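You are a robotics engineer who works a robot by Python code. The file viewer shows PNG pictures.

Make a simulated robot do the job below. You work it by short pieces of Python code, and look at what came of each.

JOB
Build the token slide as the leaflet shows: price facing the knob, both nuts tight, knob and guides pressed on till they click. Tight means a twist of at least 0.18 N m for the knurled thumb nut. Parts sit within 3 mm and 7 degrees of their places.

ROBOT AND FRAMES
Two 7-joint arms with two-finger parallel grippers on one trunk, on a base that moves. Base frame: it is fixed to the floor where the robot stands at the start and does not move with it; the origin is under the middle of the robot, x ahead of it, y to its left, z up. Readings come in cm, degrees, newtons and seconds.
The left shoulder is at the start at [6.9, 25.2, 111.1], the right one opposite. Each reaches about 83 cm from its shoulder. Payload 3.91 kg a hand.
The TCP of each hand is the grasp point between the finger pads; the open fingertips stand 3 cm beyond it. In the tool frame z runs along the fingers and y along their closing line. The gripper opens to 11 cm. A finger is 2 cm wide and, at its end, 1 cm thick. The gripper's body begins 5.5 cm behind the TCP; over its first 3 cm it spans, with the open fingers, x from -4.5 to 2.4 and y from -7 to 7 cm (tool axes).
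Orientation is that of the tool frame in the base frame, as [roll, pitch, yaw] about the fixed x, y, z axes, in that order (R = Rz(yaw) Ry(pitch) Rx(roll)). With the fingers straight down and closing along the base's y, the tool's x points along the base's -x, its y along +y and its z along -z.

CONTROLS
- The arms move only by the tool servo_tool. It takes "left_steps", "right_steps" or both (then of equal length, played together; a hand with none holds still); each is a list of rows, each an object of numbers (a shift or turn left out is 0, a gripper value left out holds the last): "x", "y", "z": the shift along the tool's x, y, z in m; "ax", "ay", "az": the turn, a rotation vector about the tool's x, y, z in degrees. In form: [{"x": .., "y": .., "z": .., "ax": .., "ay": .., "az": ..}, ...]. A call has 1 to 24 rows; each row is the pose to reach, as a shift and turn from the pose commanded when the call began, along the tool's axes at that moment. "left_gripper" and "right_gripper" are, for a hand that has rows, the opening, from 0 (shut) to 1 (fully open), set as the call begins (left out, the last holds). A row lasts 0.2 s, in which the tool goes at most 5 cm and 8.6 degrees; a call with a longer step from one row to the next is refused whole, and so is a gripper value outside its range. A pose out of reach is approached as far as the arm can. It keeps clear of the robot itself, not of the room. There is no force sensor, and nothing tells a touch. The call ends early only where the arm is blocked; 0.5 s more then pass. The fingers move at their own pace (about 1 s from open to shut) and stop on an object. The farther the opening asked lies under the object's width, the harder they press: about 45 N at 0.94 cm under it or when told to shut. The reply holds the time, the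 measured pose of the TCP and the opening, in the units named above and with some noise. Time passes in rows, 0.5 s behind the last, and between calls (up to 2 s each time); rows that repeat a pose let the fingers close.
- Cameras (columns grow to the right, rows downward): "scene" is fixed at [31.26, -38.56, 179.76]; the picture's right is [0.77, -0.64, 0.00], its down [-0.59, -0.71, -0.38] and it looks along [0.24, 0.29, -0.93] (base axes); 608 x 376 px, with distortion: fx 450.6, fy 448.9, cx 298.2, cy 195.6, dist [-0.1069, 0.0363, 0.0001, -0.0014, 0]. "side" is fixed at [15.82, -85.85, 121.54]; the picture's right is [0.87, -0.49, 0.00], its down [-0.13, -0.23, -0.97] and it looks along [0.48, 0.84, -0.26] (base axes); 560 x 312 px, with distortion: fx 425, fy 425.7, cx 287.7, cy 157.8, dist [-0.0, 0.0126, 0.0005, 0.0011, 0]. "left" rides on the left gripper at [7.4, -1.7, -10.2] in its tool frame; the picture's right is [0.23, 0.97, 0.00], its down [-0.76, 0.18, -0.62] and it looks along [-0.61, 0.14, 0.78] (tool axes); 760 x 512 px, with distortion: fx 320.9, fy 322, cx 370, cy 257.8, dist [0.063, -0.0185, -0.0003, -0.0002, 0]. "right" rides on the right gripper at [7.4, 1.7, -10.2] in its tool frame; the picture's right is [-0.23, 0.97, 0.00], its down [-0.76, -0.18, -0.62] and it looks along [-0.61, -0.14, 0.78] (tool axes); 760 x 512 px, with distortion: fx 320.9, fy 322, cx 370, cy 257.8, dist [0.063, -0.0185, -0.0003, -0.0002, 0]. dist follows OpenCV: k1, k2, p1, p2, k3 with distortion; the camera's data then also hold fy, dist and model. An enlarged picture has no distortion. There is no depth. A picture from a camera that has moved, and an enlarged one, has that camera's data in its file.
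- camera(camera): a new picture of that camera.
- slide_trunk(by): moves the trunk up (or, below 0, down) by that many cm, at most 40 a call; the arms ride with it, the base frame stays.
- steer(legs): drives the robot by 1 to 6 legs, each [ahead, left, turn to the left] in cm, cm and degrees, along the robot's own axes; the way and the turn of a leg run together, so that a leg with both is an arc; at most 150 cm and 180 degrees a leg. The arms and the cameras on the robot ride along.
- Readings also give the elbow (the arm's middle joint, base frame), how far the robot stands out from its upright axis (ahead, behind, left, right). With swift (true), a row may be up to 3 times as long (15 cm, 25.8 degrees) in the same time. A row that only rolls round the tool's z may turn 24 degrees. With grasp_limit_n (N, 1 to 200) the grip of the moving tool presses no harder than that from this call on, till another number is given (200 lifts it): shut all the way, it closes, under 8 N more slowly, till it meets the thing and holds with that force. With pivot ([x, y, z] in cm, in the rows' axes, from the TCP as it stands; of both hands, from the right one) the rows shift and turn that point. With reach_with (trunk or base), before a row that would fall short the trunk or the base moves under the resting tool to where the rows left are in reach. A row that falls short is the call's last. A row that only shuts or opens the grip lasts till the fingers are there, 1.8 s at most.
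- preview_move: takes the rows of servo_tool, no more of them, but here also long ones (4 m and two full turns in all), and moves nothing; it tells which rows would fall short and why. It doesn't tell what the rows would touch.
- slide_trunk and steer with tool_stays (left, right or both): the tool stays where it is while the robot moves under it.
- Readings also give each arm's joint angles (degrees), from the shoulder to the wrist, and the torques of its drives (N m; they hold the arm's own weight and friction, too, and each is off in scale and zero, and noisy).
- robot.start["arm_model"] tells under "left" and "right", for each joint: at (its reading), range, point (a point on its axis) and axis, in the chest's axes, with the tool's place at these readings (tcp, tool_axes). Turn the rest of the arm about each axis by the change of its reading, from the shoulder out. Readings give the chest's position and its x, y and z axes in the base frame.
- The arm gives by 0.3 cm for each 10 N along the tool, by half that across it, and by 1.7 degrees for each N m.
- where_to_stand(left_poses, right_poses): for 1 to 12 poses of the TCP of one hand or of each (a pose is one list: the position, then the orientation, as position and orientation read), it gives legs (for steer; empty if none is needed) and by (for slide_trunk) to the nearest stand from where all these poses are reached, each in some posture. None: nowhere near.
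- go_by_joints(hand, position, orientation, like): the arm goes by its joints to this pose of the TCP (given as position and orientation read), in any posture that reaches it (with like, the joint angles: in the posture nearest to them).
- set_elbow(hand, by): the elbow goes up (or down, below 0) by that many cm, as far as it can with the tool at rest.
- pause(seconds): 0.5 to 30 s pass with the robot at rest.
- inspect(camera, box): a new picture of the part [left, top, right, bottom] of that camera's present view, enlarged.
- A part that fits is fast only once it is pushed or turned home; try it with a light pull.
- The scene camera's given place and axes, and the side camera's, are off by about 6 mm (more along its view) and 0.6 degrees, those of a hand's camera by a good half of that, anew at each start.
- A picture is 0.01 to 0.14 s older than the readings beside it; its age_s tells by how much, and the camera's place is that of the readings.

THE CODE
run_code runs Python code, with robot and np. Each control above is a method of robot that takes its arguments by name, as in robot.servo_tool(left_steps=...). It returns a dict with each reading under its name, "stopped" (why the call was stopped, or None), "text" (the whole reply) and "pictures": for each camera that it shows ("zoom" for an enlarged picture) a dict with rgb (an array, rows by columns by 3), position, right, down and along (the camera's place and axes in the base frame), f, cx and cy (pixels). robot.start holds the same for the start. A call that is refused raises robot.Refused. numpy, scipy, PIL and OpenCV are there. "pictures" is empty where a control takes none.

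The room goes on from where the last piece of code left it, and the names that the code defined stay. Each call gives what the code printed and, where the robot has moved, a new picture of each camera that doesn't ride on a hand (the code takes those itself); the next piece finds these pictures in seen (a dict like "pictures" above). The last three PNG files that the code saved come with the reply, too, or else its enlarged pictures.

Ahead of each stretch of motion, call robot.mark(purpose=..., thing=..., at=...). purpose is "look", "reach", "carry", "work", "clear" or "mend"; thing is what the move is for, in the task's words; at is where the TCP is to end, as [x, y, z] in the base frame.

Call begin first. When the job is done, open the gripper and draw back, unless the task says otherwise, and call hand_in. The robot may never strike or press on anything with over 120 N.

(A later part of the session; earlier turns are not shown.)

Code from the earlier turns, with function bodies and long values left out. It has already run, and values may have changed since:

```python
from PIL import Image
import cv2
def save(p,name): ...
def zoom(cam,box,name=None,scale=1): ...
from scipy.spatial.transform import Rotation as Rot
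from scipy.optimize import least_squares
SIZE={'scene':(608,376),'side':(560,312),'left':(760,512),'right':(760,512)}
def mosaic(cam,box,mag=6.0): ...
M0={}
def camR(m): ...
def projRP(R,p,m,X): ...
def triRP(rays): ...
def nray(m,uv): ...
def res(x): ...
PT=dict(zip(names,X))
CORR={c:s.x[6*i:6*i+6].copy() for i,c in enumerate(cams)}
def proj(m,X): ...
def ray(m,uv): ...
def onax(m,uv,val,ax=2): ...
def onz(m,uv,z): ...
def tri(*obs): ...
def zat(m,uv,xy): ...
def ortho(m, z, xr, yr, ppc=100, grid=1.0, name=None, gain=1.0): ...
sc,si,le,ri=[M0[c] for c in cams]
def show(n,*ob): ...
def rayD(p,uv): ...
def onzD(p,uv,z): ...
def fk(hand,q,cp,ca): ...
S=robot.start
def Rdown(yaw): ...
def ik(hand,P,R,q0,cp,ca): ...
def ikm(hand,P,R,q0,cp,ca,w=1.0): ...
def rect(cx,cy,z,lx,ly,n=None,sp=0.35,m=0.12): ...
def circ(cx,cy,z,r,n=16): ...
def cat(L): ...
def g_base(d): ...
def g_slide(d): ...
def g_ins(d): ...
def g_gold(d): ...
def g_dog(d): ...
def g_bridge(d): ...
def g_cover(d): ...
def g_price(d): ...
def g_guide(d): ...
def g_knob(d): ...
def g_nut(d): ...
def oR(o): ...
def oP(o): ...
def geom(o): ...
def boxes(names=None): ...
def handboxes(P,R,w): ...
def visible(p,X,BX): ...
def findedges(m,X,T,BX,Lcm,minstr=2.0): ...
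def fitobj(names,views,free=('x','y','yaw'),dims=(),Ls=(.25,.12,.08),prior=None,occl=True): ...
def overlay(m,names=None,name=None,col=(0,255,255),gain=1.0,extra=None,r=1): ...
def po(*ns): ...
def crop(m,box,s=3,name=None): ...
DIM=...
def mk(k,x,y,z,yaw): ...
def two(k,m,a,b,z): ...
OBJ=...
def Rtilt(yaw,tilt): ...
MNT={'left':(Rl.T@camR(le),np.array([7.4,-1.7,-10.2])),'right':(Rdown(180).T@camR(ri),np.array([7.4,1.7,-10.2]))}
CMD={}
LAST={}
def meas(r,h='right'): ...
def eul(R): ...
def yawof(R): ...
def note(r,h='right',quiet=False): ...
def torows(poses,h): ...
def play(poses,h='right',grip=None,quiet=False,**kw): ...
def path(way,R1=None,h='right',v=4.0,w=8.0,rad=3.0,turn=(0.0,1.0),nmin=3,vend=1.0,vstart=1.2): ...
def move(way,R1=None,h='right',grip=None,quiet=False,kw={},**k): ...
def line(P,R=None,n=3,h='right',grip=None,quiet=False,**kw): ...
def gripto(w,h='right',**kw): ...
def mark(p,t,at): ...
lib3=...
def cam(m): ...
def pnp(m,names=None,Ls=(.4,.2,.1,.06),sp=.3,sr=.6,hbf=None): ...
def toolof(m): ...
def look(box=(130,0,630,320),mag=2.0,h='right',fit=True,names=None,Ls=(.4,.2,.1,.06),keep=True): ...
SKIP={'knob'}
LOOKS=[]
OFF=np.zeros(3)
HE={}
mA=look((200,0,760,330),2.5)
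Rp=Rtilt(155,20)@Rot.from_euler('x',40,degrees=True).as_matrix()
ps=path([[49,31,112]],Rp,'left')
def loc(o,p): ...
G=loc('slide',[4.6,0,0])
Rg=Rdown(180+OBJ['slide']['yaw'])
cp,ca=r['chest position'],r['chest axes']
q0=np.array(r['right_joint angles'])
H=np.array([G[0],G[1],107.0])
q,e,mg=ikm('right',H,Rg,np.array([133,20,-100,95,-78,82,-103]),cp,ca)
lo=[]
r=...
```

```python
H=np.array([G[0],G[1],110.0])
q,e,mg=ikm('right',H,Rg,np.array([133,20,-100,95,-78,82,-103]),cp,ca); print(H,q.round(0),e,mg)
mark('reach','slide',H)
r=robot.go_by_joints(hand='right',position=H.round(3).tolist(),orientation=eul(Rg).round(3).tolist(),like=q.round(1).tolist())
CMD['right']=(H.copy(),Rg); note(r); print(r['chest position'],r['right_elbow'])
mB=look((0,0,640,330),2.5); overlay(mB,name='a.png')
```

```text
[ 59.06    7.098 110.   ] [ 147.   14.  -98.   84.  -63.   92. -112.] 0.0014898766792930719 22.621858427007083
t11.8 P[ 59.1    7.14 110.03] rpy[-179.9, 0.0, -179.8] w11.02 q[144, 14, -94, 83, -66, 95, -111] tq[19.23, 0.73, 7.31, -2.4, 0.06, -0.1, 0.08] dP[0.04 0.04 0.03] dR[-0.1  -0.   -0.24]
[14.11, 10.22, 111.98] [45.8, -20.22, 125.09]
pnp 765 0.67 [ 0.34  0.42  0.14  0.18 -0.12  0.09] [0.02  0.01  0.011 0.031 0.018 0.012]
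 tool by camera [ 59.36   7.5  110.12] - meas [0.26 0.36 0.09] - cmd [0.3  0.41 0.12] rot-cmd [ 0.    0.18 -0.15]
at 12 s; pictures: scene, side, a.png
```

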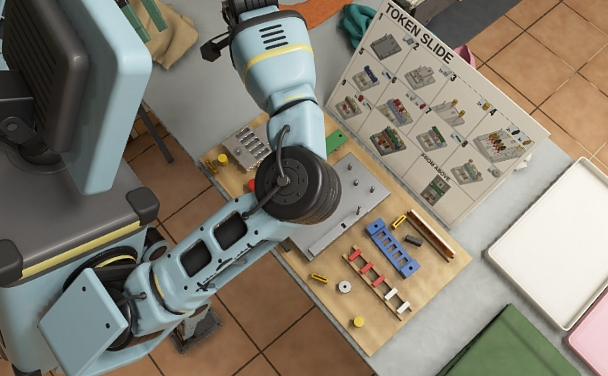

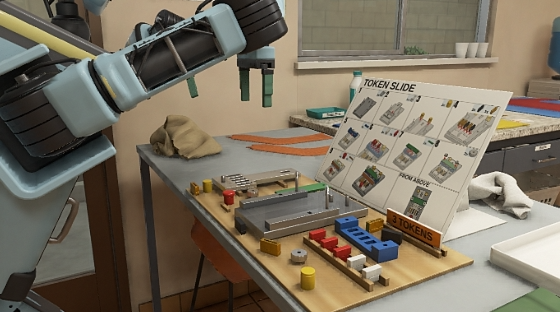

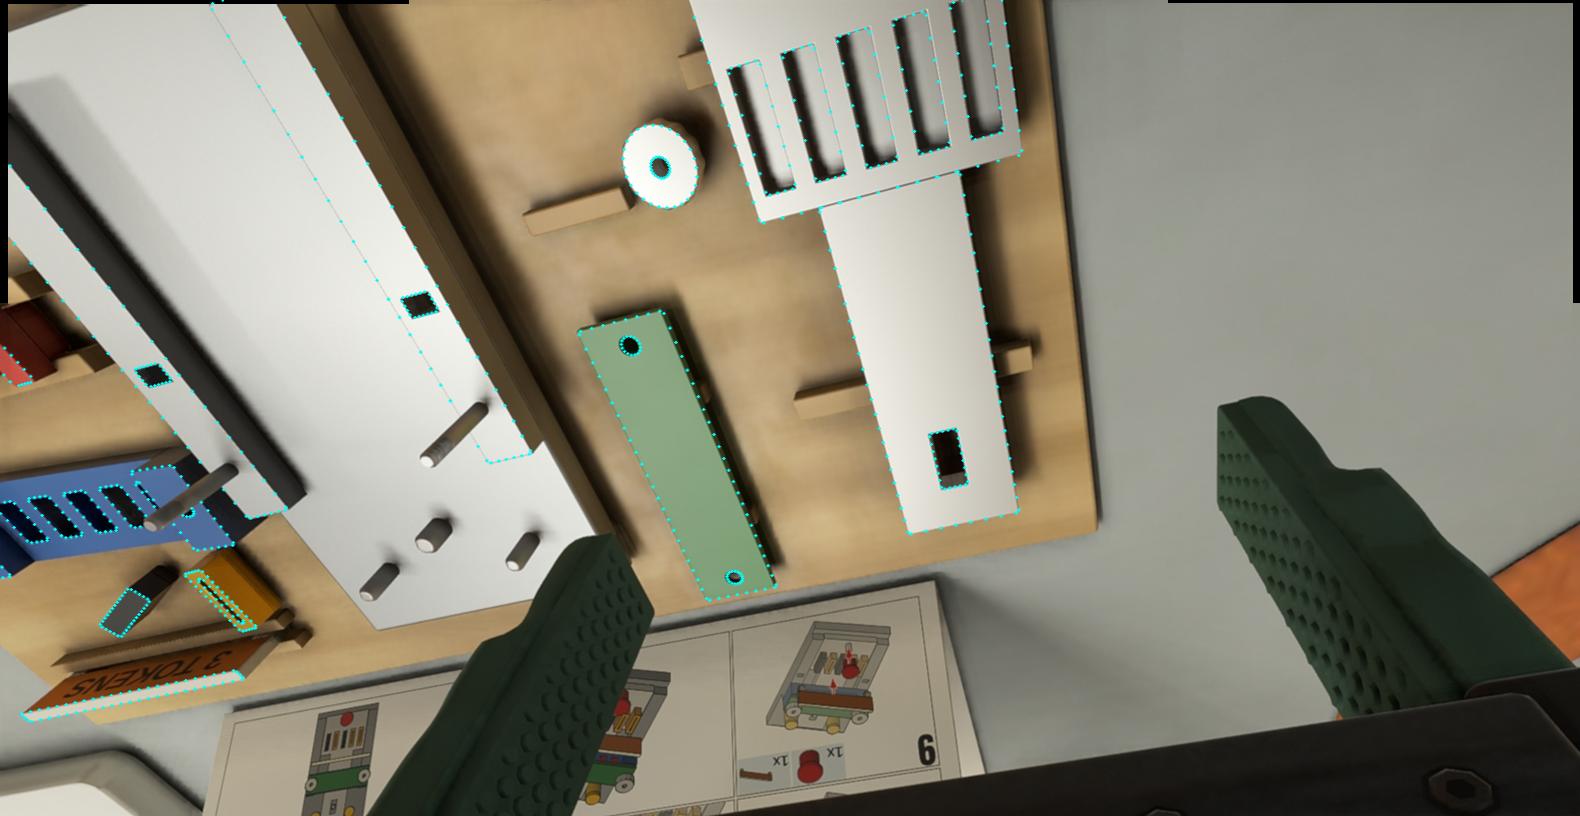

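```python
fa=zoom('right',[175,195,302,280]); fb=zoom('right',[460,140,587,225]); fa['cam']=fb['cam']='right'
Image.fromarray(np.hstack([(255*(z['rgb']/255.)**.6).astype(np.uint8) for z in (fa,fb)])).save('a.png')
Rm,pm=HE['right']
for z,s in((fa,-1),(fb,1)): print(projRP(Rm,pm,z,[[1,s*5.51,3],[-1,s*5.51,3],[1,s*6.51,3]]).round(1))
mL=look((150,40,450,280),4,h='left'); overlay(mL,name='b.png')
```

```text
[[458.5 115.8]
 [564.5 315.4]
 [341.5 140.6]]
[[212.7 134.5]
 [211.  381.1]
 [361.5 103. ]]
pnp 654 1.22 [ 0.57 -0.63 -0.49  0.52 -0.25 -0.19] [0.016 0.015 0.032 0.021 0.02  0.019]
 tool by camera [ 49.52  30.16 111.72] - meas [ 0.46 -0.69 -0.52] - cmd [ 0.46 -0.69 -0.52] rot-cmd [-0.13  0.42 -0.41]
at 12 s; pictures: a.png, b.png
```

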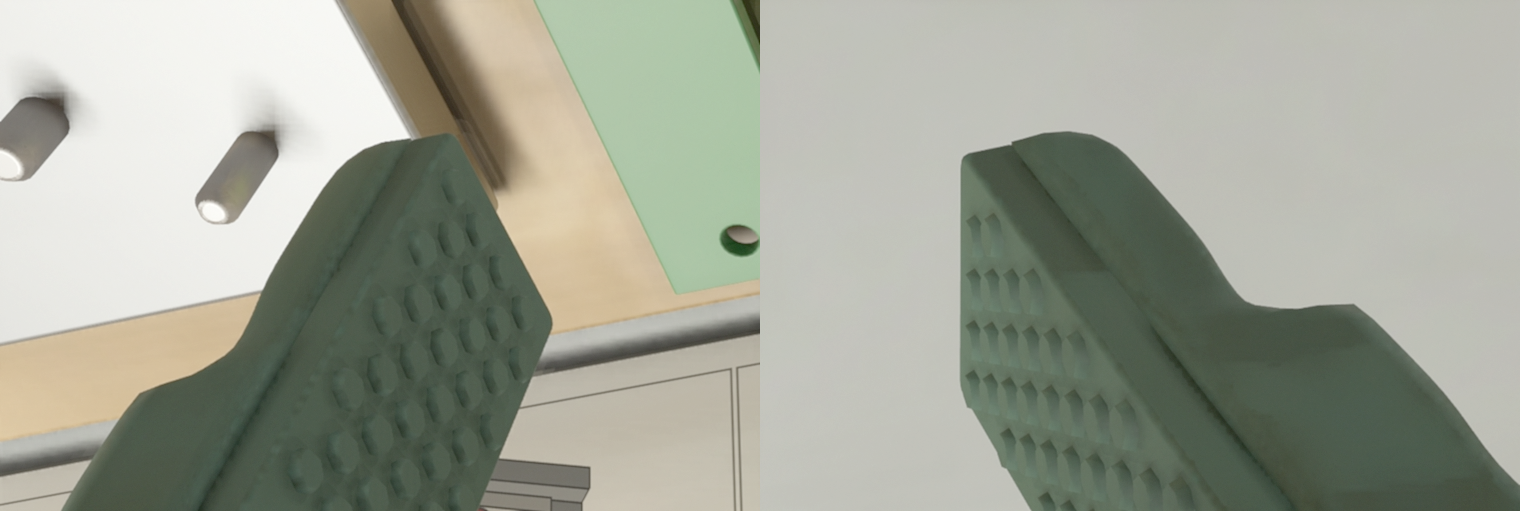

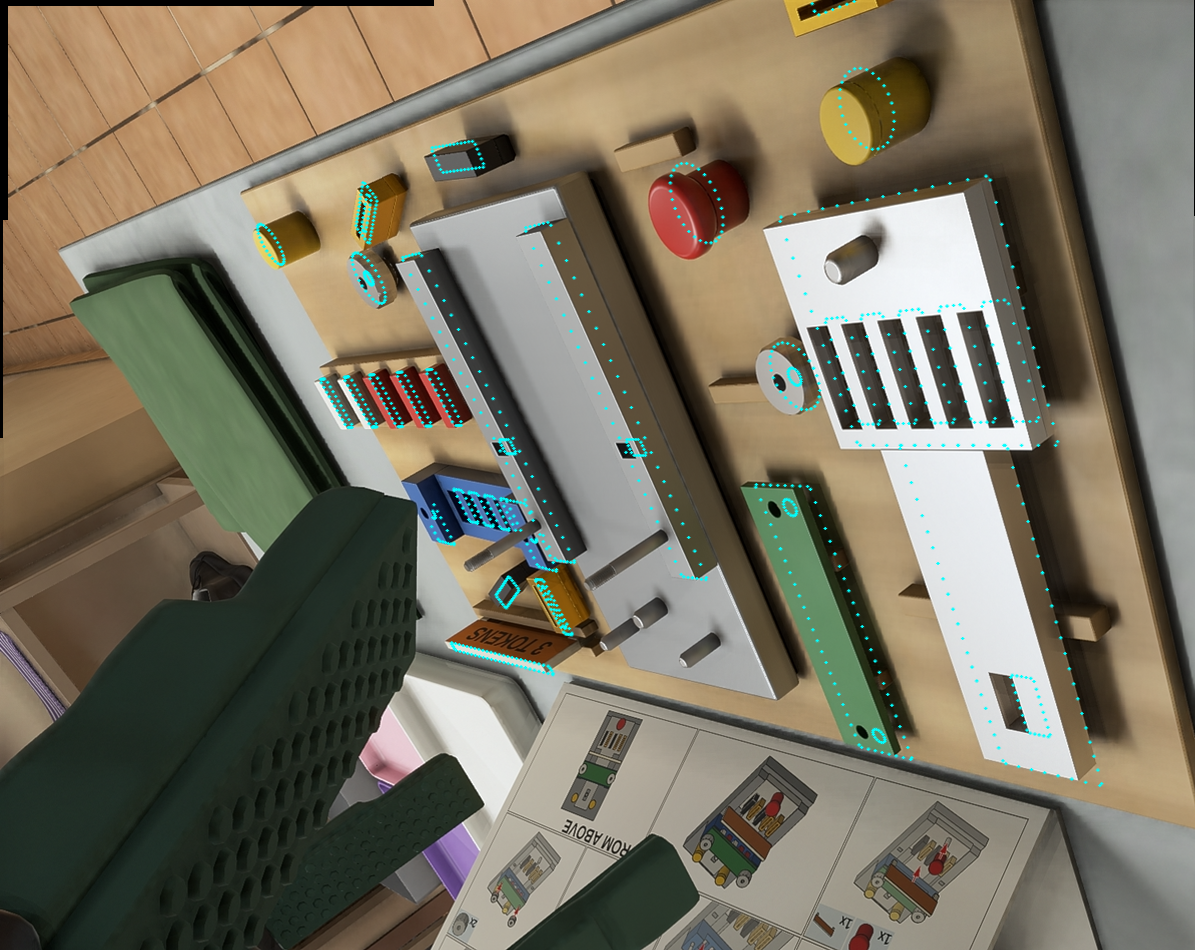

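```python
def seed(m,pts):
    R0,p0=cam(m)
    def f(x):
        m['RP']=(R0@Rot.from_rotvec(np.radians(x[3:])).as_matrix(),p0+x[:3]); return np.r_[np.concatenate([proj(m,X)-uv for X,uv in pts]),x/3]
    s=least_squares(f,np.zeros(6)); f(s.x); return s.fun.round(1)
print(seed(mL,[(PT['nutL'],(779,382)),(PT['covN'],(774,509)),(PT['covF'],(861,732)),(PT['pinS'],(836,271)),(PT['nutR'],(363,283)),(PT['brR'],(424,513)),(PT['sockL'],(628,450)),(PT['shNR'],(764,229)),(PT['stFR'],(987,758))]))
print(pnp(mL,Ls=(.15,.1,.06),sp=1,sr=1)); Pt,Rt=toolof(mL); print(Pt-mL['meas'][0])
for m in (ri,le): m['RP']=cam(m); print(pnp(m,Ls=(.1,.06)))
FING=[(fa,(452,131),1,-1),(fa,(554,323),-1,-1),(fb,(202,155),1,1),(fb,(201,393),-1,1)]
C0=np.array([58,-16,89.])
def calib(views,extra=()):
    def unpack(x):
        k=1+x[0]/100; Rw=Rot.from_rotvec(np.radians(x[1:4])).as_matrix(); tw=x[4:7]
        he={h:(MNT[h][0]@Rot.from_rotvec(np.radians(x[o+3:o+6])).as_matrix(),MNT[h][1]+x[o:o+3]) for h,o in(('right',7),('left',13))}
        return k,Rw,tw,he,x[19],x[20]
    def f(x):
        k,Rw,tw,he,fw,fz=unpack(x); out=[x[7:19]/np.tile([.25,.25,.25,.25,.25,.25],2),x[1:3]/.03,[(fw-.98)/.04,(fz-3)/.04]]
        for m in views:
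            Rc,pc=cam(m); Rc=Rw@Rc; pc=C0+k*Rw@(pc-C0)+tw; P,R=m['meas']; Rm,pm=he[m['cam']]; Rt=Rc@Rm.T
            out+=[(pc-Rt@pm-P)/.06,np.degrees(Rot.from_matrix(Rt@R.T).as_rotvec())/.1]
        Rm,pm=he['right']
        for z,uv,sx,sy in FING: out.append((projRP(Rm,pm,z,[sx*fw,sy*5.51,fz])-uv)/2.5)
        for m,uv,P,R,sx,sy,w in extra:
            X=P+R@[sx*fw,sy*w/2,fz]; out.append((proj(m,C0+Rw.T@(X-tw-C0)/k)-uv)/2.5)
        return np.concatenate(out)
    s=least_squares(f,np.r_[np.zeros(19),1,3]); print('x',s.x.round(3)); print('sd',np.sqrt(np.diag(np.linalg.inv(s.jac.T@s.jac))).round(3)); print('res',s.fun[16:].round(1))
    return unpack(s.x)
EX=[(mL,(455,754),*mB['meas'],1,-1,11.02),(mL,(484,804),*mB['meas'],-1,-1,11.02)]
K=calib([ri,mA,mB,le,mL],EX)
```

```text
[ 0.9 -0.3  0.7 -0.1  1.8  0.2 -1.  -0.4 -0.3 -0.1  0.2  0.1 -1.9  0.2  1.3  0.7 -1.5 -0.2 -0.2  0.4  0.1 -0.   0.1  0. ]
(1155, 0.55, array([-0.04,  0.18,  0.1 ,  0.01,  0.04, -0.04]), array([0.01 , 0.007, 0.015, 0.011, 0.01 , 0.009]))
[ 0.002  0.672 -0.063]
(598, 0.33, array([-0.06,  0.02, -0.04, -0.1 , -0.  ,  0.  ]), array([0.011, 0.007, 0.01 , 0.019, 0.01 , 0.005]))
(907, 0.42, array([ 0.01,  0.03,  0.01,  0.02, -0.01, -0.02]), array([0.012, 0.009, 0.008, 0.016, 0.01 , 0.004]))
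x [-1.092 -0.01  -0.002  0.101 -0.386 -0.074  0.37   0.137  0.042  0.084 -0.079  0.104 -0.271  0.052 -0.431 -0.1    0.391  0.02  -0.064  0.971  2.98 ]
sd [0.126 0.028 0.029 0.063 0.036 0.036 0.054 0.021 0.022 0.044 0.062 0.07  0.061 0.066 0.062 0.071 0.074 0.08  0.078 0.01  0.037]
res [ 0.1 -0.2  0.1 -0.4 -0.8 -0.2  0.3  1.1 -0.3 -0.6 -1.3 -0.4 -0.3 -1.1  2.   0.8  1.9  0.8  1.2 -0.8 -0.2  0.4 -1.4 -0.5 -0.9  1.  -0.5  0.7  1.8 -0.9  0.2
 -0.2  0.6  0.1 -0.3 -0.1 -0.4 -0.3 -0.6  0.9 -0.3  0.4]
at 12 s; pictures: none, as the robot has not moved
```

```python
FIX={c:cam(M0[c]) for c in('scene','side')}
def applyK(K,views):
    global FW,FZ
    k,Rw,tw,he,FW,FZ=K; tf=lambda X:C0+k*Rw@(np.array(X)-C0)+tw; dy=np.degrees(Rot.from_matrix(Rw).as_rotvec()[2])
    for o in OBJ.values(): o['x'],o['y'],o['z']=map(float,tf(oP(o))); o['yaw']+=float(dy)
    for d in DIM.values():
        for a in d: d[a]*=float(k)
    for n in PT: PT[n]=tf(PT[n])
    for c in FIX: FIX[c]=(Rw@FIX[c][0],tf(FIX[c][1]))
    for m in views: R,p=cam(m); m['RP']=(Rw@R,tf(p))
    HE.update(he)
applyK(K,[sc,si,ri,le,mA,mB,mL]); FIX['left']=cam(mL)
def cam(m): return m['RP'] if 'RP' in m else FIX[m['cam']]
def fixedview(c,X,mag=6,half=None):
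    # sharp picture of a still camera round the point X
    p=dict(scene=(450.6,448.9,298.2,195.6,[-0.1069,0.0363,0.0001,-0.0014,0]),side=(425,425.7,287.7,157.8,[0,0.0126,0.0005,0.0011,0]),left=(320.9,322,370,257.8,[0.063,-0.0185,-0.0003,-0.0002,0]))[c]
    R,o=FIX[c]; q=(np.array(X,float)-o)@R
    uv=cv2.projectPoints(q[None],np.zeros(3),np.zeros(3),np.array([[p[0],0,p[2]],[0,p[1],p[3]],[0,0,1]]),np.array(p[4],float))[0][0,0]
    W,H=SIZE[c]; l=int(np.clip(uv[0]-W/mag/2,0,W-W/mag)); t=int(np.clip(uv[1]-H/mag/2,0,H-H/mag))
    z=zoom(c,[l,t,int(l+W/mag),int(t+H/mag)]); z['cam']=c; z['hb']=handboxes(*meas(LAST),LAST['right_gripper_width']); return z
for k,d in DIM.items(): print(k,{a:round(b,3) for a,b in d.items()})
po(*OBJ)
for n in ['studL','studR','pinC','pinL','pinR']: print(n,((PT[n]-oP(OBJ['base']))@oR(OBJ['base'])).round(2))
print('pinS',((PT['pinS']-oP(OBJ['slide']))@oR(OBJ['slide'])).round(2),'board',PT['bdNL'],PT['bdFR'])
G=loc('slide',[4.5,0,0]); Rg=Rdown(180+OBJ['slide']['yaw']); H=G+[0,0,3+0.8]
mark('reach','slide',G+[0,0,2.0])
r=move([H],Rg,grip=6.6)
mC=look((100,0,680,330),2.5); overlay(mC,name='a.png')
```

```text
base {'ri': 4.722, 'ro': 6.673, 'x0': -12.966, 'x1': 2.176, 'sx': -3.996, 'sy': 5.693, 'sw': 0.712, 'sl': 1.097}
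slide {'h0': -5.179, 'h1': 2.627, 'hw': 9.279, 't1': 16.201, 'tw': 5.001, 'sx': 13.02, 'sl': 2.629, 'sw': 1.15, 'p': 1.799, 'pl': 3.696, 'pw': 1.057}
ins {'l': 3.582, 'w': 0.95}
gold {'l': 3.53, 'w': 0.954, 'sl': 2.686, 'sw': 0.291}
dog {'l': 2.935, 'w': 0.98}
bridge {'ri': 4.714, 'ro': 6.693, 'w': 3.976, 'hy': 5.702, 'hr': 0.371, 'zm': -1.272, 'wx': 0.0, 'p': 1.8, 'wl': 2.083, 'ww': 1.061}
cover {'w': 3.581, 'l': 13.368, 'hy': 5.704, 'hr': 0.371}
price {'w': 0.582, 'l': 12.734}
guide {'r': 1.029}
knob {'r': 1.286}
nut {'r': 1.251, 'hr': 0.325}
base {'x': 60.41, 'y': -16.107, 'z': 90.1, 'yaw': 0.424}
slide {'x': 54.073, 'y': 6.73, 'z': 88.877, 'yaw': 0.541}
bridge {'x': 61.57, 'y': -31.819, 'z': 89.183, 'yaw': -3.926}
cover {'x': 65.657, 'y': -4.495, 'z': 87.967, 'yaw': -89.457}
price {'x': 69.835, 'y': -34.988, 'z': 90.808, 'yaw': 0.561}
guideL {'x': 46.509, 'y': 7.903, 'z': 89.348, 'yaw': 0.103}
guideR {'x': 45.697, 'y': -38.532, 'z': 89.378, 'yaw': 0.19}
knob {'x': 48.04, 'y': -1.865, 'z': 89.396, 'yaw': 0.099}
nutL {'x': 54.4, 'y': -0.792, 'z': 88.312, 'yaw': 0.1}
nutR {'x': 48.424, 'y': -31.485, 'z': 88.33, 'yaw': 0.172}
gold1 {'x': 43.538, 'y': 8.241, 'z': 88.857, 'yaw': -89.043}
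gold2 {'x': 45.605, 'y': -26.826, 'z': 88.905, 'yaw': 118.259}
gold3 {'x': 66.732, 'y': -28.543, 'z': 88.897, 'yaw': 2.759}
black1 {'x': 44.599, 'y': -16.307, 'z': 88.89, 'yaw': 85.979}
black2 {'x': 66.299, 'y': -33.633, 'z': 88.907, 'yaw': 116.298}
dog1 {'x': 54.317, 'y': -27.916, 'z': 89.227, 'yaw': 0.421}
dog2 {'x': 54.341, 'y': -31.511, 'z': 89.233, 'yaw': 0.421}
dog3 {'x': 54.366, 'y': -35.105, 'z': 89.237, 'yaw': 0.421}
dog4 {'x': 54.392, 'y': -38.699, 'z': 89.221, 'yaw': 0.421}
dog5 {'x': 54.417, 'y': -42.291, 'z': 89.224, 'yaw': 0.421}
studL [-0.01  5.71  4.5 ]
studR [-0.03 -5.64  4.52]
pinC [5.   0.05 0.19]
pinL [6.5  3.66 0.75]
pinR [ 6.58 -3.49  0.75]
pinS [-3.97  0.01  1.57] board [42.571 12.626 86.57 ] [ 73.864 -44.861  86.58 ]
t13.5 P[58.65  6.67 92.56] rpy[-180.0, -0.1, -179.6] w6.57 q[131, 16, -104, 94, -79, 79, -106] tq[19.59, 0.22, 8.21, -1.62, 0.11, -0.07, 0.02] dP[ 0.08 -0.1  -0.12] dR[-0.    0.1  -0.14]
pnp 251 0.47 [ 0.01 -0.15  0.08  0.28  0.15  0.17] [0.019 0.014 0.008 0.065 0.053 0.035]
 tool by camera [58.54  6.66 92.72] - meas [-0.11 -0.01  0.16] - cmd [-0.03 -0.11  0.04] rot-cmd [ 0.28  0.23 -0.04]
at 13 s; pictures: scene, side, a.png
```

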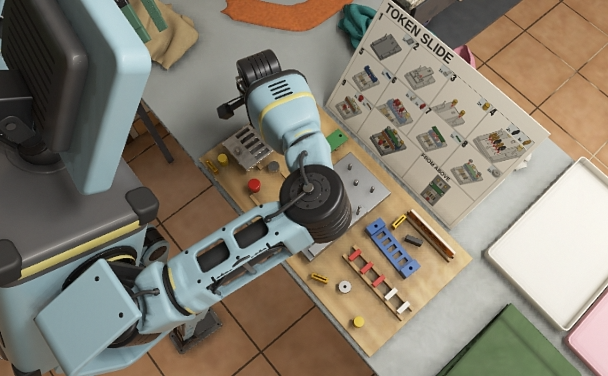

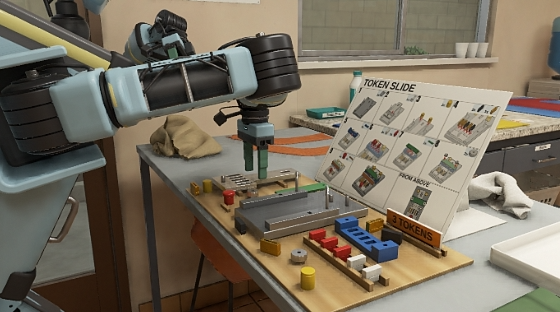

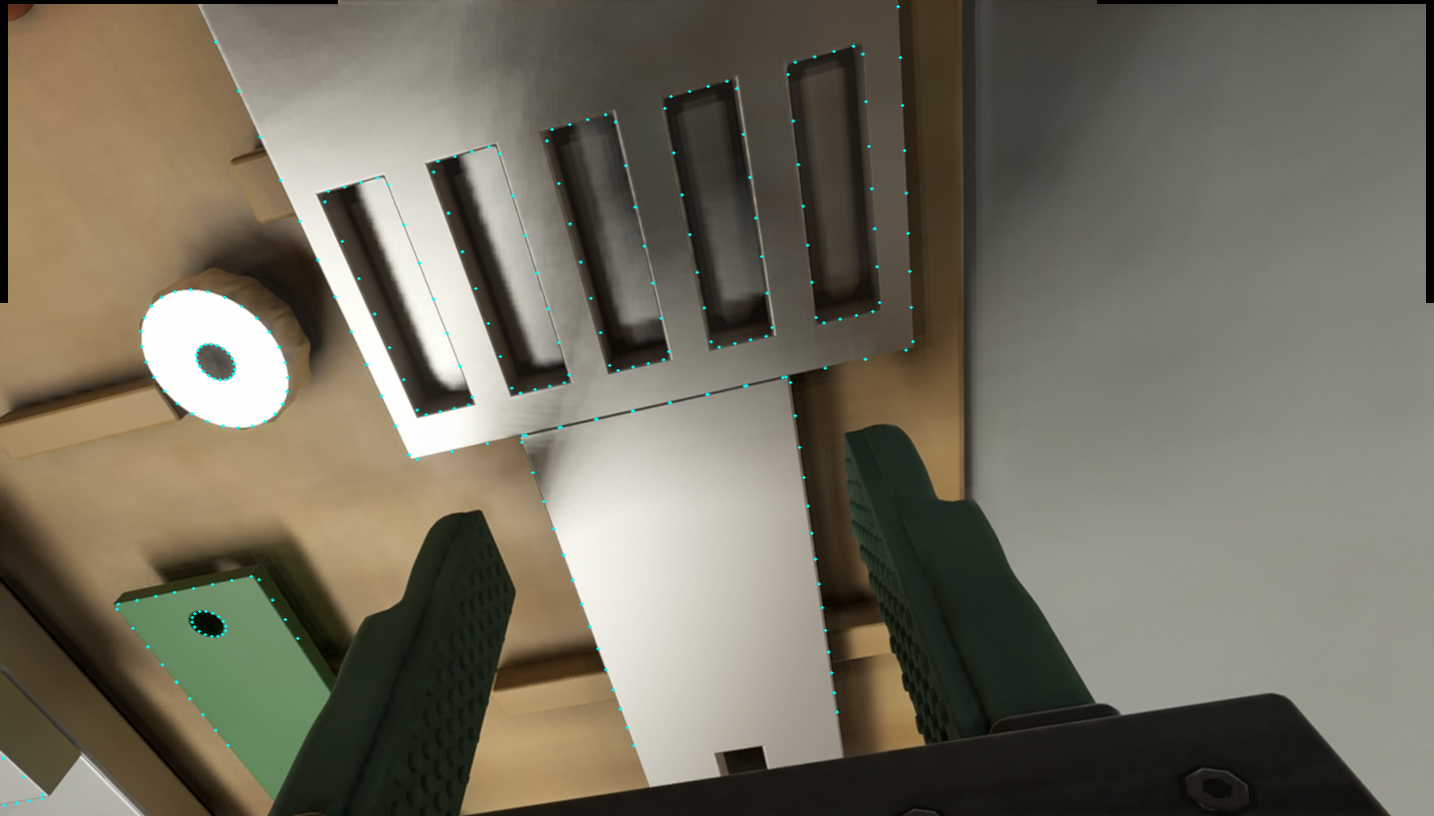

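```python
G=loc('slide',[4.05,0,1.98])+[0,0.06,0]
r=line(G,n=3)
r=gripto(0)
mD=look((100,0,680,330),2.5,names=['nutL','cover','slide']); 
print(fitobj(['slide'],[mD],('x','y','yaw'))); po('slide')
```

```text
t14.5 P[58.14  6.81 90.76] rpy[-180.0, -0.1, -179.6] w6.57 q[129, 16, -105, 95, -81, 77, -104] tq[19.4, 0.56, 8.21, -0.83, 0.09, -0.1, 0.06] dP[ 0.02 -0.02 -0.1 ] dR[-0.    0.1  -0.14]
t15.8 P[58.14  6.81 90.76] rpy[-180.0, -0.1, -179.6] w4.94 q[129, 16, -105, 95, -81, 77, -104] tq[19.28, 0.05, 8.27, -1.17, 0.26, 0.0, 0.0] dP[ 0.02 -0.02 -0.1 ] dR[-0.    0.1  -0.14]
pnp 237 0.64 [ 0.03 -0.03  0.15  0.42 -0.08 -0.  ] [0.018 0.014 0.008 0.071 0.058 0.039]
 tool by camera [58.07  6.8  90.95] - meas [-0.07 -0.01  0.19] - cmd [-0.05 -0.03  0.09] rot-cmd [ 0.03  0.43 -0.05]
(164, 0.59)
slide {'x': 54.073, 'y': 6.728, 'z': 88.877, 'yaw': 0.654}
at 16 s; pictures: scene, side, 136_zoom.png, 137_zoom.png, 138_zoom.png
```

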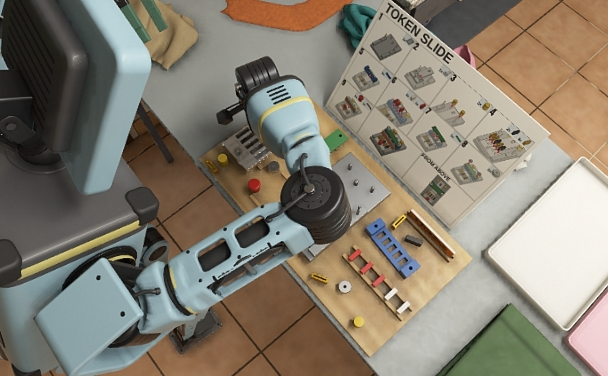

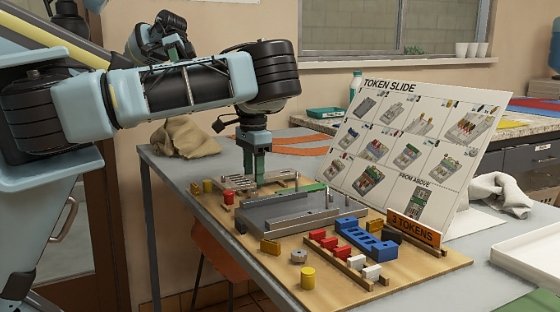

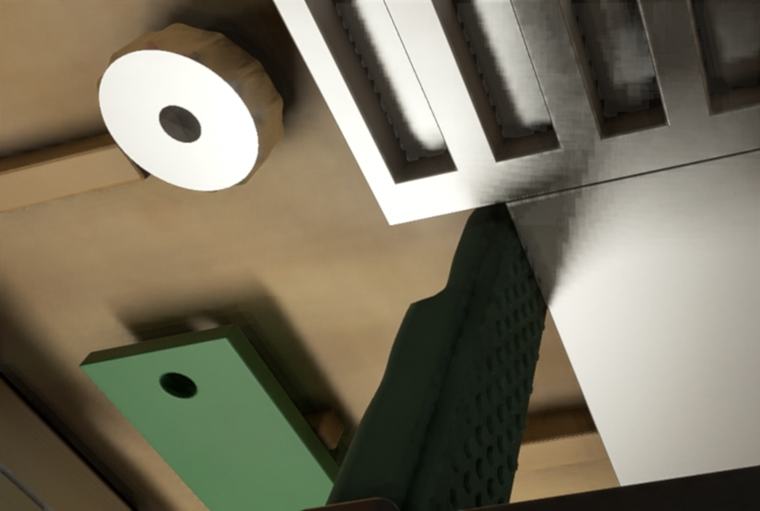

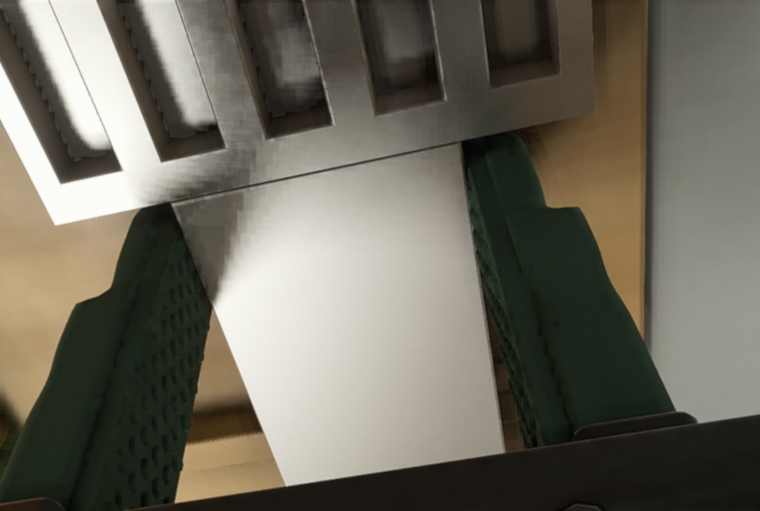

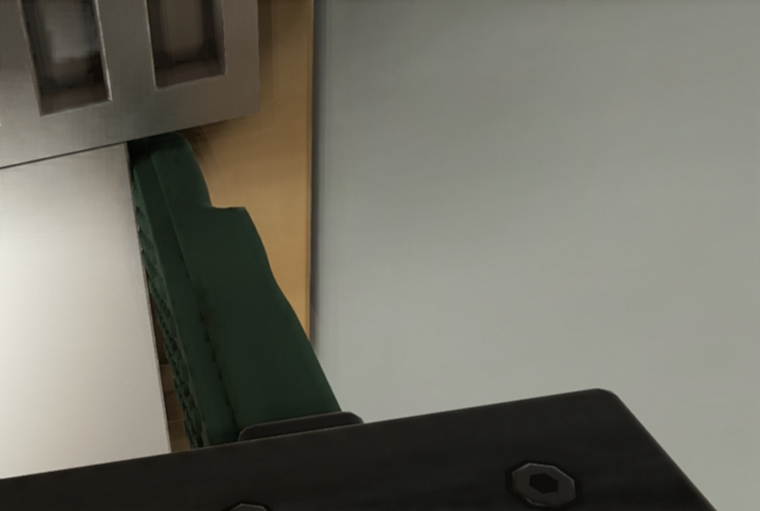

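```python
lib4='''
HELD={}
def setpose(n,P,R):
    e=eul(R); y0=OBJ[n]['yaw']; OBJ[n].update(x=float(P[0]),y=float(P[1]),z=float(P[2]),roll=float(e[0]),pitch=float(e[1]),yaw=float(e[2]))
def hold(n,Pt,Rt):
    HELD.clear(); HELD.update(n=n,p=Rt.T@(oP(OBJ[n])-Pt),R=Rt.T@oR(OBJ[n])); print('held',n,HELD['p'].round(2),np.round(eul(Rdown(180).T.T@HELD['R']),2))
def follow(Pt,Rt):
    if HELD: setpose(HELD['n'],Pt+Rt@HELD['p'],Rt@HELD['R'])
def toolfor(P,yaw):
    Ro=Rot.from_euler('z',yaw,degrees=True).as_matrix(); Rt=Ro@HELD['R'].T; return np.array(P)-Rt@HELD['p'],Rt
def rel(n,ref):
    R=oR(OBJ[ref]); return ((oP(OBJ[n])-oP(OBJ[ref]))@R).round(3),np.round(eul(R.T@oR(OBJ[n])),2)
def look(box=(100,0,680,330),mag=2.5,names=None,Ls=(.25,.12,.06),fit=True,sp=.12,sr=.25,pic='a.png',gain=1.3,scale=0.8):
    h='right'; m=mosaic(h,box,mag); P,R=meas(LAST,h); m['meas']=(P,R); m['w']=LAST[h+'_gripper_width']; m['cmd']=(CMD[h][0].copy(),CMD[h][1].copy()); m['q']=LAST[h+'_joint angles']
    Pc,Rc=CMD[h]; Rm,pm=HE[h]
    if np.linalg.norm(Pc-P)<.3: P=(P+Pc)/2
    m['RP']=(R@Rm,P+OFF+R@pm)
    def hbf(m): follow(*toolof(m)); return handboxes(*toolof(m),m['w'])
    m['hb']=hbf(m)
    if fit:
        names=names or [n for n in OBJ if n not in SKIP and n!=HELD.get('n')]
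        o=pnp(m,names,Ls,sp=sp,sr=sr,hbf=hbf); Pt,Rt=toolof(m); follow(Pt,Rt); print('pnp',o[0],o[1],'sd',o[3]); print(' tool by camera',Pt.round(2),'- meas',(Pt-m['meas'][0]).round(2),'- cmd',(Pt-Pc).round(2),'rot-cmd',np.degrees(Rot.from_matrix(Rt@Rc.T).as_rotvec()).round(2))
    LOOKS.append(m)
    if pic: view(m,pic,gain=gain,scale=scale)
    return m
def view(m,pic='a.png',gain=1.3,scale=0.8,extra=None,names=None):
    im=overlay(m,names=names,gain=gain,extra=extra,r=1.2); im=cv2.resize(im,None,fx=scale,fy=scale,interpolation=cv2.INTER_AREA); Image.fromarray(im).save(pic)
'''
open('lib4.py','w').write(lib4); exec(lib4)
hold('slide',*toolof(mD))
Pt,Rt=toolfor(loc('base',[-8.02,0,-0.1]),OBJ['base']['yaw']); Rt=Rdown(yawof(Rt)); print(Pt,eul(Rt))
mark('carry','slide',Pt)
P0=CMD['right'][0]
r=move([[P0[0],P0[1],100.0],[Pt[0],Pt[1],100.0],Pt+[0,0,2.1]],Rt,v=3.5,rad=2.0)
m=look(pic=None)
vs=fixedview('side',loc('base',[0,0,0]),3.2); vl=fixedview('left',loc('base',[0,0,0]),4.5)
print(fitobj(['slide'],[m,vs,vl],('x','y','z','roll','pitch','yaw'))); print(rel('slide','base'))
view(m); view(vs,'b.png',scale=1.5); view(vl,'c.png',scale=1)
```

```text
held slide [ 3.99 -0.04  2.1 ] [-0.04 -0.42  0.16]
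[ 56.391 -16.113  92.073] [ 180.       0.    -179.736]
t18.7 P[ 56.4  -15.99  93.97] rpy[-180.0, -0.1, -179.6] w4.94 q[134, 53, -107, 112, -83, 83, -123] tq[18.11, -2.29, 9.78, -0.49, 0.22, 0.02, 0.07] dP[ 0.01  0.12 -0.2 ] dR[-0.    0.1   0.14]
pnp 253 0.6 sd [0.01  0.007 0.007 0.036 0.02  0.012]
 tool by camera [ 56.27 -16.11  94.  ] - meas [-0.13 -0.12  0.03] - cmd [-0.12 -0.   -0.17] rot-cmd [0.05 0.04 0.25]
(611, 0.46)
(array([-8.144, -0.007,  1.867]), array([ 0.  , -0.01,  0.22]))
at 19 s; pictures: scene, side, a.png, b.png, c.png
```

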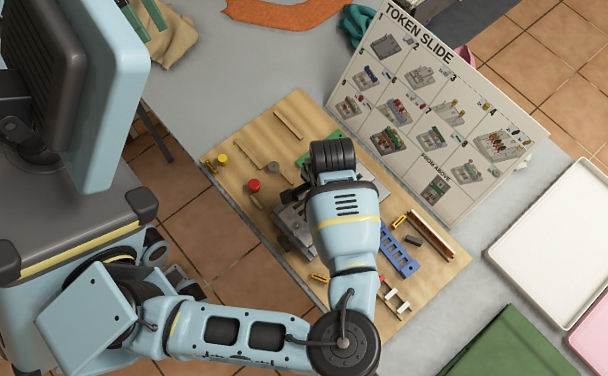

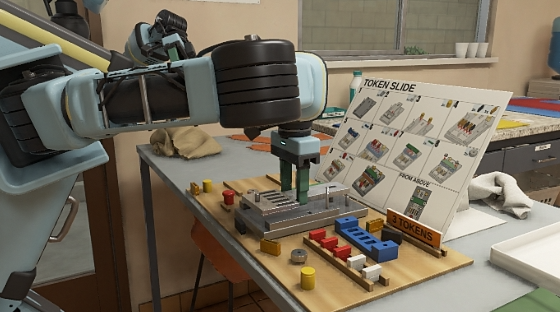

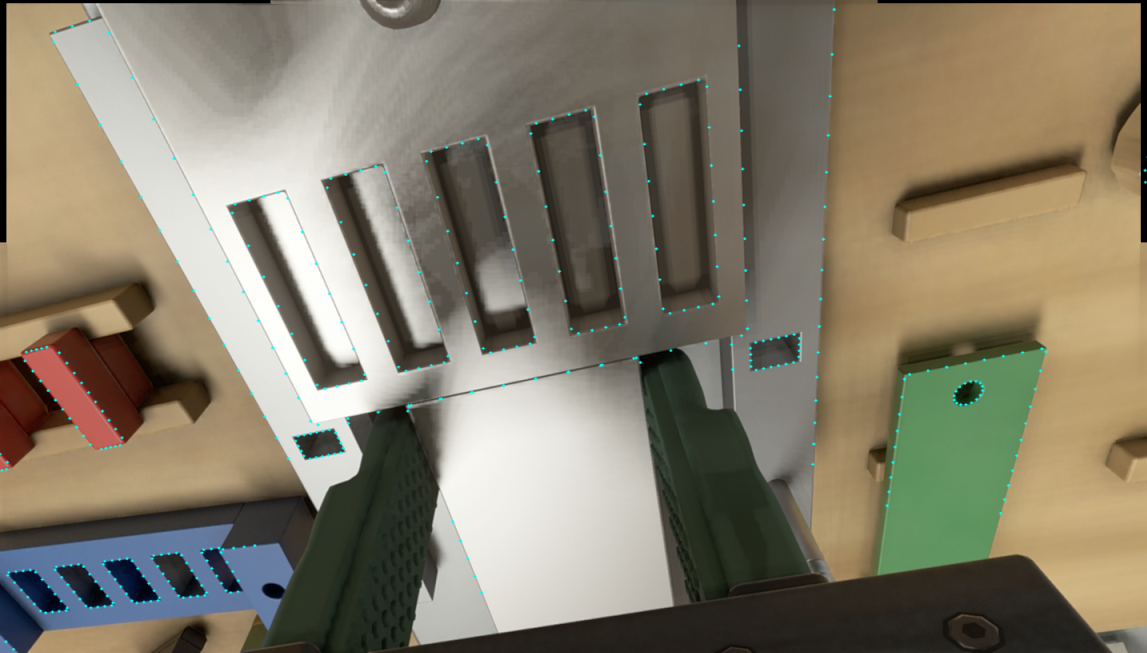

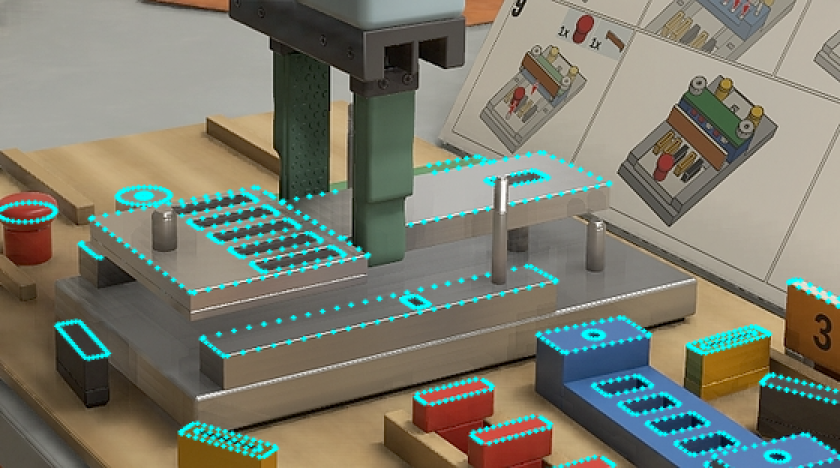

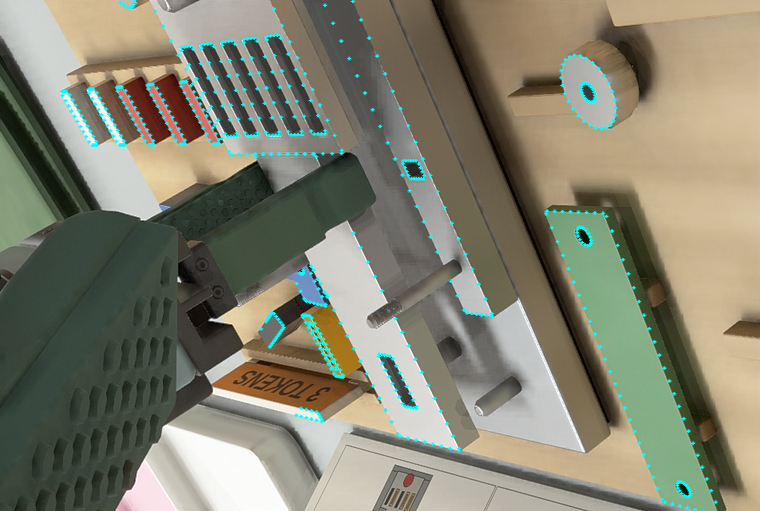

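```python
def corr(n,P,yaw=None):
    Pc,Rc=CMD['right']; d=0 if yaw is None else (yaw-OBJ[n]['yaw']+90)%180-90
    Rz=Rot.from_euler('z',d,degrees=True).as_matrix(); return np.array(P)+Rz@(Pc-oP(OBJ[n])),Rz@Rc
def down(P,R,steps,**kw):
    # steps: heights above P, first row takes up the sideways correction
    return play([(P+[0,0,s],R) for s in steps],**kw)
Pt,Rt=corr('slide',loc('base',[-8.02,0,-0.1]),OBJ['base']['yaw'])
hold('slide',*toolof(m))
r=down(Pt,Rt,[1.7,1.2,0.75,0.35,0.1,-0.05])
m=look(pic=None)
vs=fixedview('side',loc('base',[0,0,0]),3.2); vl=fixedview('left',loc('base',[0,0,0]),4.5)
print(fitobj(['slide'],[m,vs,vl],('x','y','z','roll','pitch','yaw'))); print(rel('slide','base'))
Image.fromarray(vl['rgb']).save('a.png')
```

```text
held slide [ 4.   -0.03  2.04] [-0.05 -0.05  0.13]
t20.3 P[ 56.54 -15.97  92.05] rpy[-179.9, 0.0, 180.0] w4.94 q[132, 53, -107, 112, -85, 81, -123] tq[17.25, -1.71, 9.31, -0.67, -0.07, 0.02, 0.08] dP[ 0.02  0.15 -0.11] dR[-0.1  -0.   -0.05]
pnp 223 0.63 sd [0.009 0.006 0.008 0.039 0.018 0.012]
 tool by camera [ 56.48 -16.13  92.21] - meas [-0.06 -0.16  0.16] - cmd [-0.03 -0.01  0.06] rot-cmd [0.05 0.05 0.02]
(596, 0.4)
(array([-7.928, -0.   ,  0.074]), array([ 0.04, -0.  , -0.22]))
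at 20 s; pictures: scene, side, a.png
```

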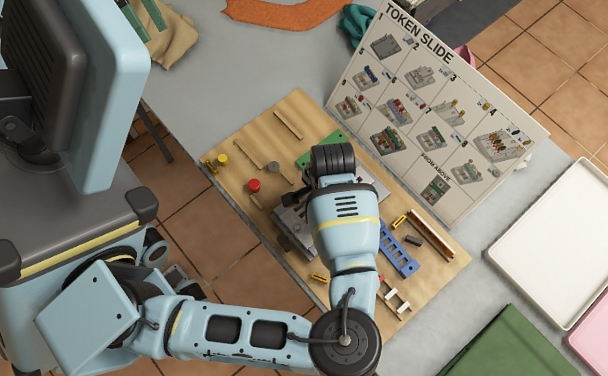

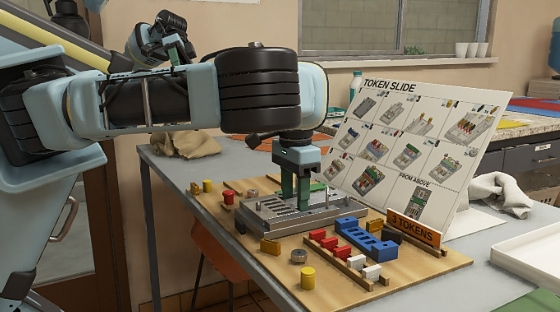

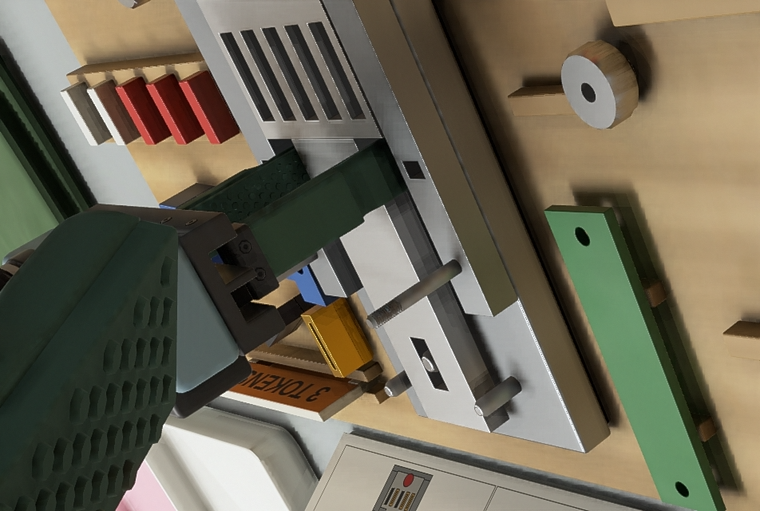

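```python
v=fixedview('side',loc('base',[-12.5,0,-.5]),6); v2=fixedview('side',loc('base',[6,-2,-.5]),6)
Image.fromarray(np.hstack([cv2.resize((255*(a['rgb']/255.)**.7).astype(np.uint8),None,fx=1.6,fy=1.6,interpolation=cv2.INTER_CUBIC) for a in (v,v2)])).save('a.png')
print(proj(v,[loc('slide',[-5.18,4.64,z]) for z in (0,-1.2)]+[loc('base',[-13.1,4.64,-1.3])])*1.6)
```

```text
[[326.52  156.159]
 [327.89  210.194]
 [328.066 218.575]]
at 20 s; pictures: a.png
```

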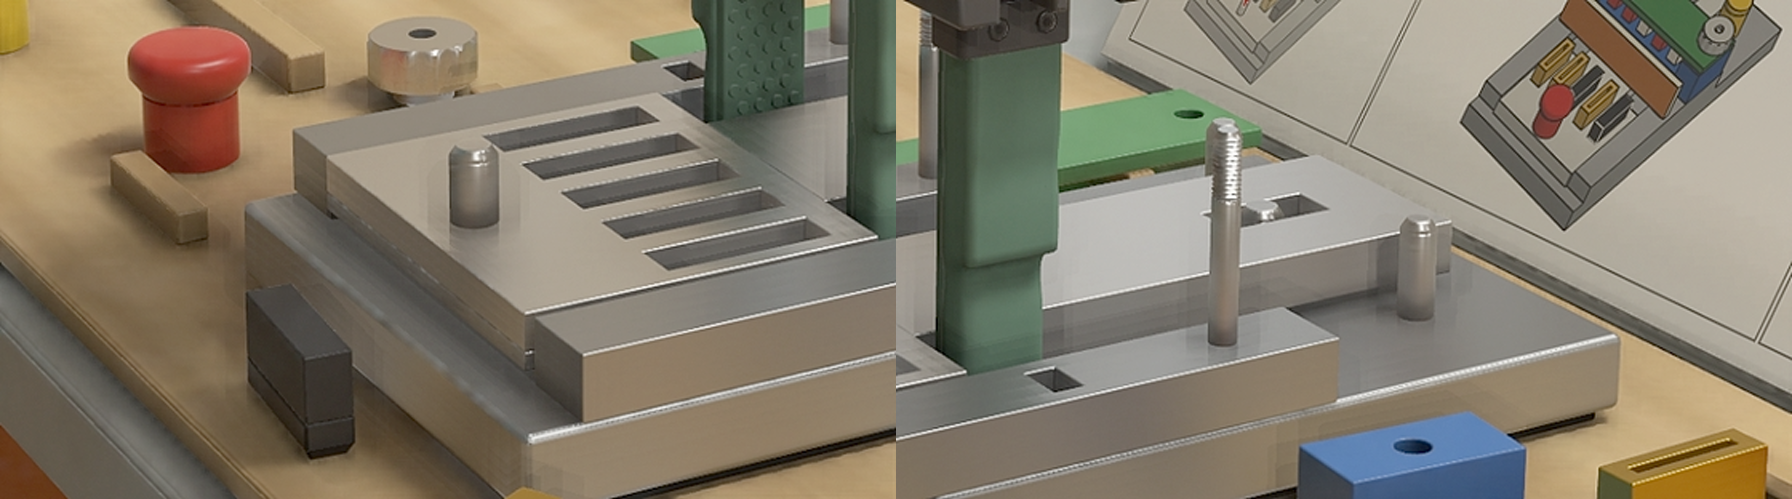

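```python
lib5='''
def sil(m,c,r,z0,z1,n=10):
    p=cam(m)[1]; d=p[:2]-c[:2]; D=np.linalg.norm(d); a0=np.arctan2(d[1],d[0]); da=np.arccos(r/D)
    X=np.array([[c[0]+r*np.cos(a0+s*da),c[1]+r*np.sin(a0+s*da),z] for s in(-1,1) for z in np.linspace(z0,z1,n)]); return X,np.tile([0,0,1.],(len(X),1))
def fitcyl(c,r,z0,z1,views,Ls=(.2,.1,.06),freer=True,BX=None):
    x=np.array([c[0],c[1],r],float); x0=x.copy()
    for L in Ls:
        Ms=[(m,findedges(m,*sil(m,x,x[2],z0,z1),BX or [],L,1.5)) for m in views]
        f=lambda x:np.concatenate([((proj(m,sil(m,x,x[2],z0,z1)[0][e[0]])-e[1])*e[2]).sum(1)*e[3] for m,e in Ms if len(e[0])]+[(x-x0)/[.3,.3,.1 if freer else .003]])
        s=least_squares(f,x,loss='cauchy',f_scale=1.0); x=s.x
    return x,[len(e[0]) for m,e in Ms],round(float(np.median(np.abs(s.fun))),2),np.sqrt(np.diag(np.linalg.inv(s.jac.T@s.jac)))[:2].round(3)
def inb(X,ref='base'): return ((np.r_[X[:2],OBJ[ref]['z']]-oP(OBJ[ref]))@oR(OBJ[ref]))[:2].round(3)
def flat(n,P=None,yaw=None):
    o=OBJ[n]; o['roll']=o['pitch']=0.
    if P is not None: o['x'],o['y'],o['z']=map(float,P)
    if yaw is not None: o['yaw']=float(yaw)
'''
open('lib5.py','w').write(lib5); exec(lib5)
zb=OBJ['base']['z']
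for n,p,r_,z0,z1 in [('studL',(0,5.7),.3,.3,2.8),('studR',(0,-5.7),.3,.3,2.8),('pinC',(5,0),.5,-1.1,-.1),('pinL',(6.55,3.6),.4,-1.1,.4),('pinR',(6.55,-3.6),.4,-1.1,.4)]:
    o=fitcyl(loc('base',[*p,0]),r_,zb+z0,zb+z1,[sc,si,le,mA,mB,mL],Ls=(.12,.06)); print(n,inb(o[0]),o[0][2].round(3),o[1:])
for n,r_,z0,z1 in [('guideL',1.03,-2.5,-.6),('guideR',1.03,-2.5,-.6),('knob',1.1,-2.6,-1.2)]:
    o=fitcyl(oP(OBJ[n]),r_,OBJ[n]['z']+z0,OBJ[n]['z']+z1,[sc,si,le,ri,mA,mL],Ls=(.12,.06)); print(n,oP(OBJ[n]),o)
Pc,Rc=CMD['right']
r=line(Pc+[-0.06,0,-0.28],Rot.from_euler('z',.1,degrees=True).as_matrix()@Rc,n=2)
mark('clear','slide',Pc)
r=gripto(5.8); HELD.clear(); flat('slide',loc('base',[-7.98,0,-.1]),OBJ['base']['yaw'])
m=look(pic=None,names=['base','cover','bridge','dog1','dog2'])
vs=fixedview('side',loc('base',[0,0,0]),3.2); vl=fixedview('left',loc('base',[0,0,0]),4.5)
print(fitobj(['slide'],[m,vs,vl],('x','y','z','roll','pitch','yaw'))); print(rel('slide','base')); view(vl,scale=.7)
```

```text
studL [-0.001  5.734] 0.288 ([19, 20, 20, 0, 20, 20], 0.57, array([0.004, 0.007]))
studR [ 0.01  -5.644] 0.298 ([20, 20, 0, 20, 20, 20], 0.51, array([0.005, 0.006]))
pinC [5.013 0.031] 0.476 ([20, 20, 10, 20, 20, 20], 0.29, array([0.004, 0.004]))
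pinL [6.494 3.652] 0.384 ([20, 20, 20, 20, 20, 20], 0.65, array([0.006, 0.005]))
pinR [ 6.503 -3.562] 0.388 ([20, 20, 0, 20, 20, 20], 0.42, array([0.005, 0.005]))
guideL [46.509  7.903 89.348] (array([46.484,  7.908,  1.043]), [20, 20, 18, 0, 20, 20], 0.45, array([0.004, 0.006]))
guideR [ 45.697 -38.532  89.378] (array([ 45.685, -38.519,   1.032]), [18, 20, 20, 20, 20, 20], 0.35, array([0.003, 0.003]))
knob [48.04  -1.865 89.396] (array([48.049, -1.86 ,  1.087]), [15, 20, 18, 18, 17, 20], 0.63, array([0.004, 0.006]))
t21.0 P[ 56.41 -16.24  91.91] rpy[-179.9, 0.0, -179.9] w4.94 q[132, 53, -107, 112, -85, 81, -123] tq[17.59, -1.63, 8.84, -0.45, -0.09, -0.01, 0.16] dP[-0.05 -0.12  0.03] dR[-0.1  -0.   -0.05]
t21.6 P[ 56.42 -16.24  91.92] rpy[-179.8, 0.0, 180.0] w5.75 q[132, 53, -107, 112, -85, 81, -123] tq[16.18, -1.93, 8.16, -0.27, 0.11, -0.1, 0.07] dP[-0.04 -0.12  0.04] dR[-0.2  -0.   -0.15]
pnp 182 0.52 sd [0.01  0.007 0.008 0.04  0.019 0.013]
 tool by camera [ 56.36 -16.14  91.96] - meas [-0.06  0.1   0.04] - cmd [-0.1  -0.02  0.09] rot-cmd [-0.02  0.15 -0.04]
(579, 0.41)
(array([-8.064, -0.01 , -0.195]), array([ 0.04,  0.02, -0.24]))
at 22 s; pictures: scene, side, a.png
```

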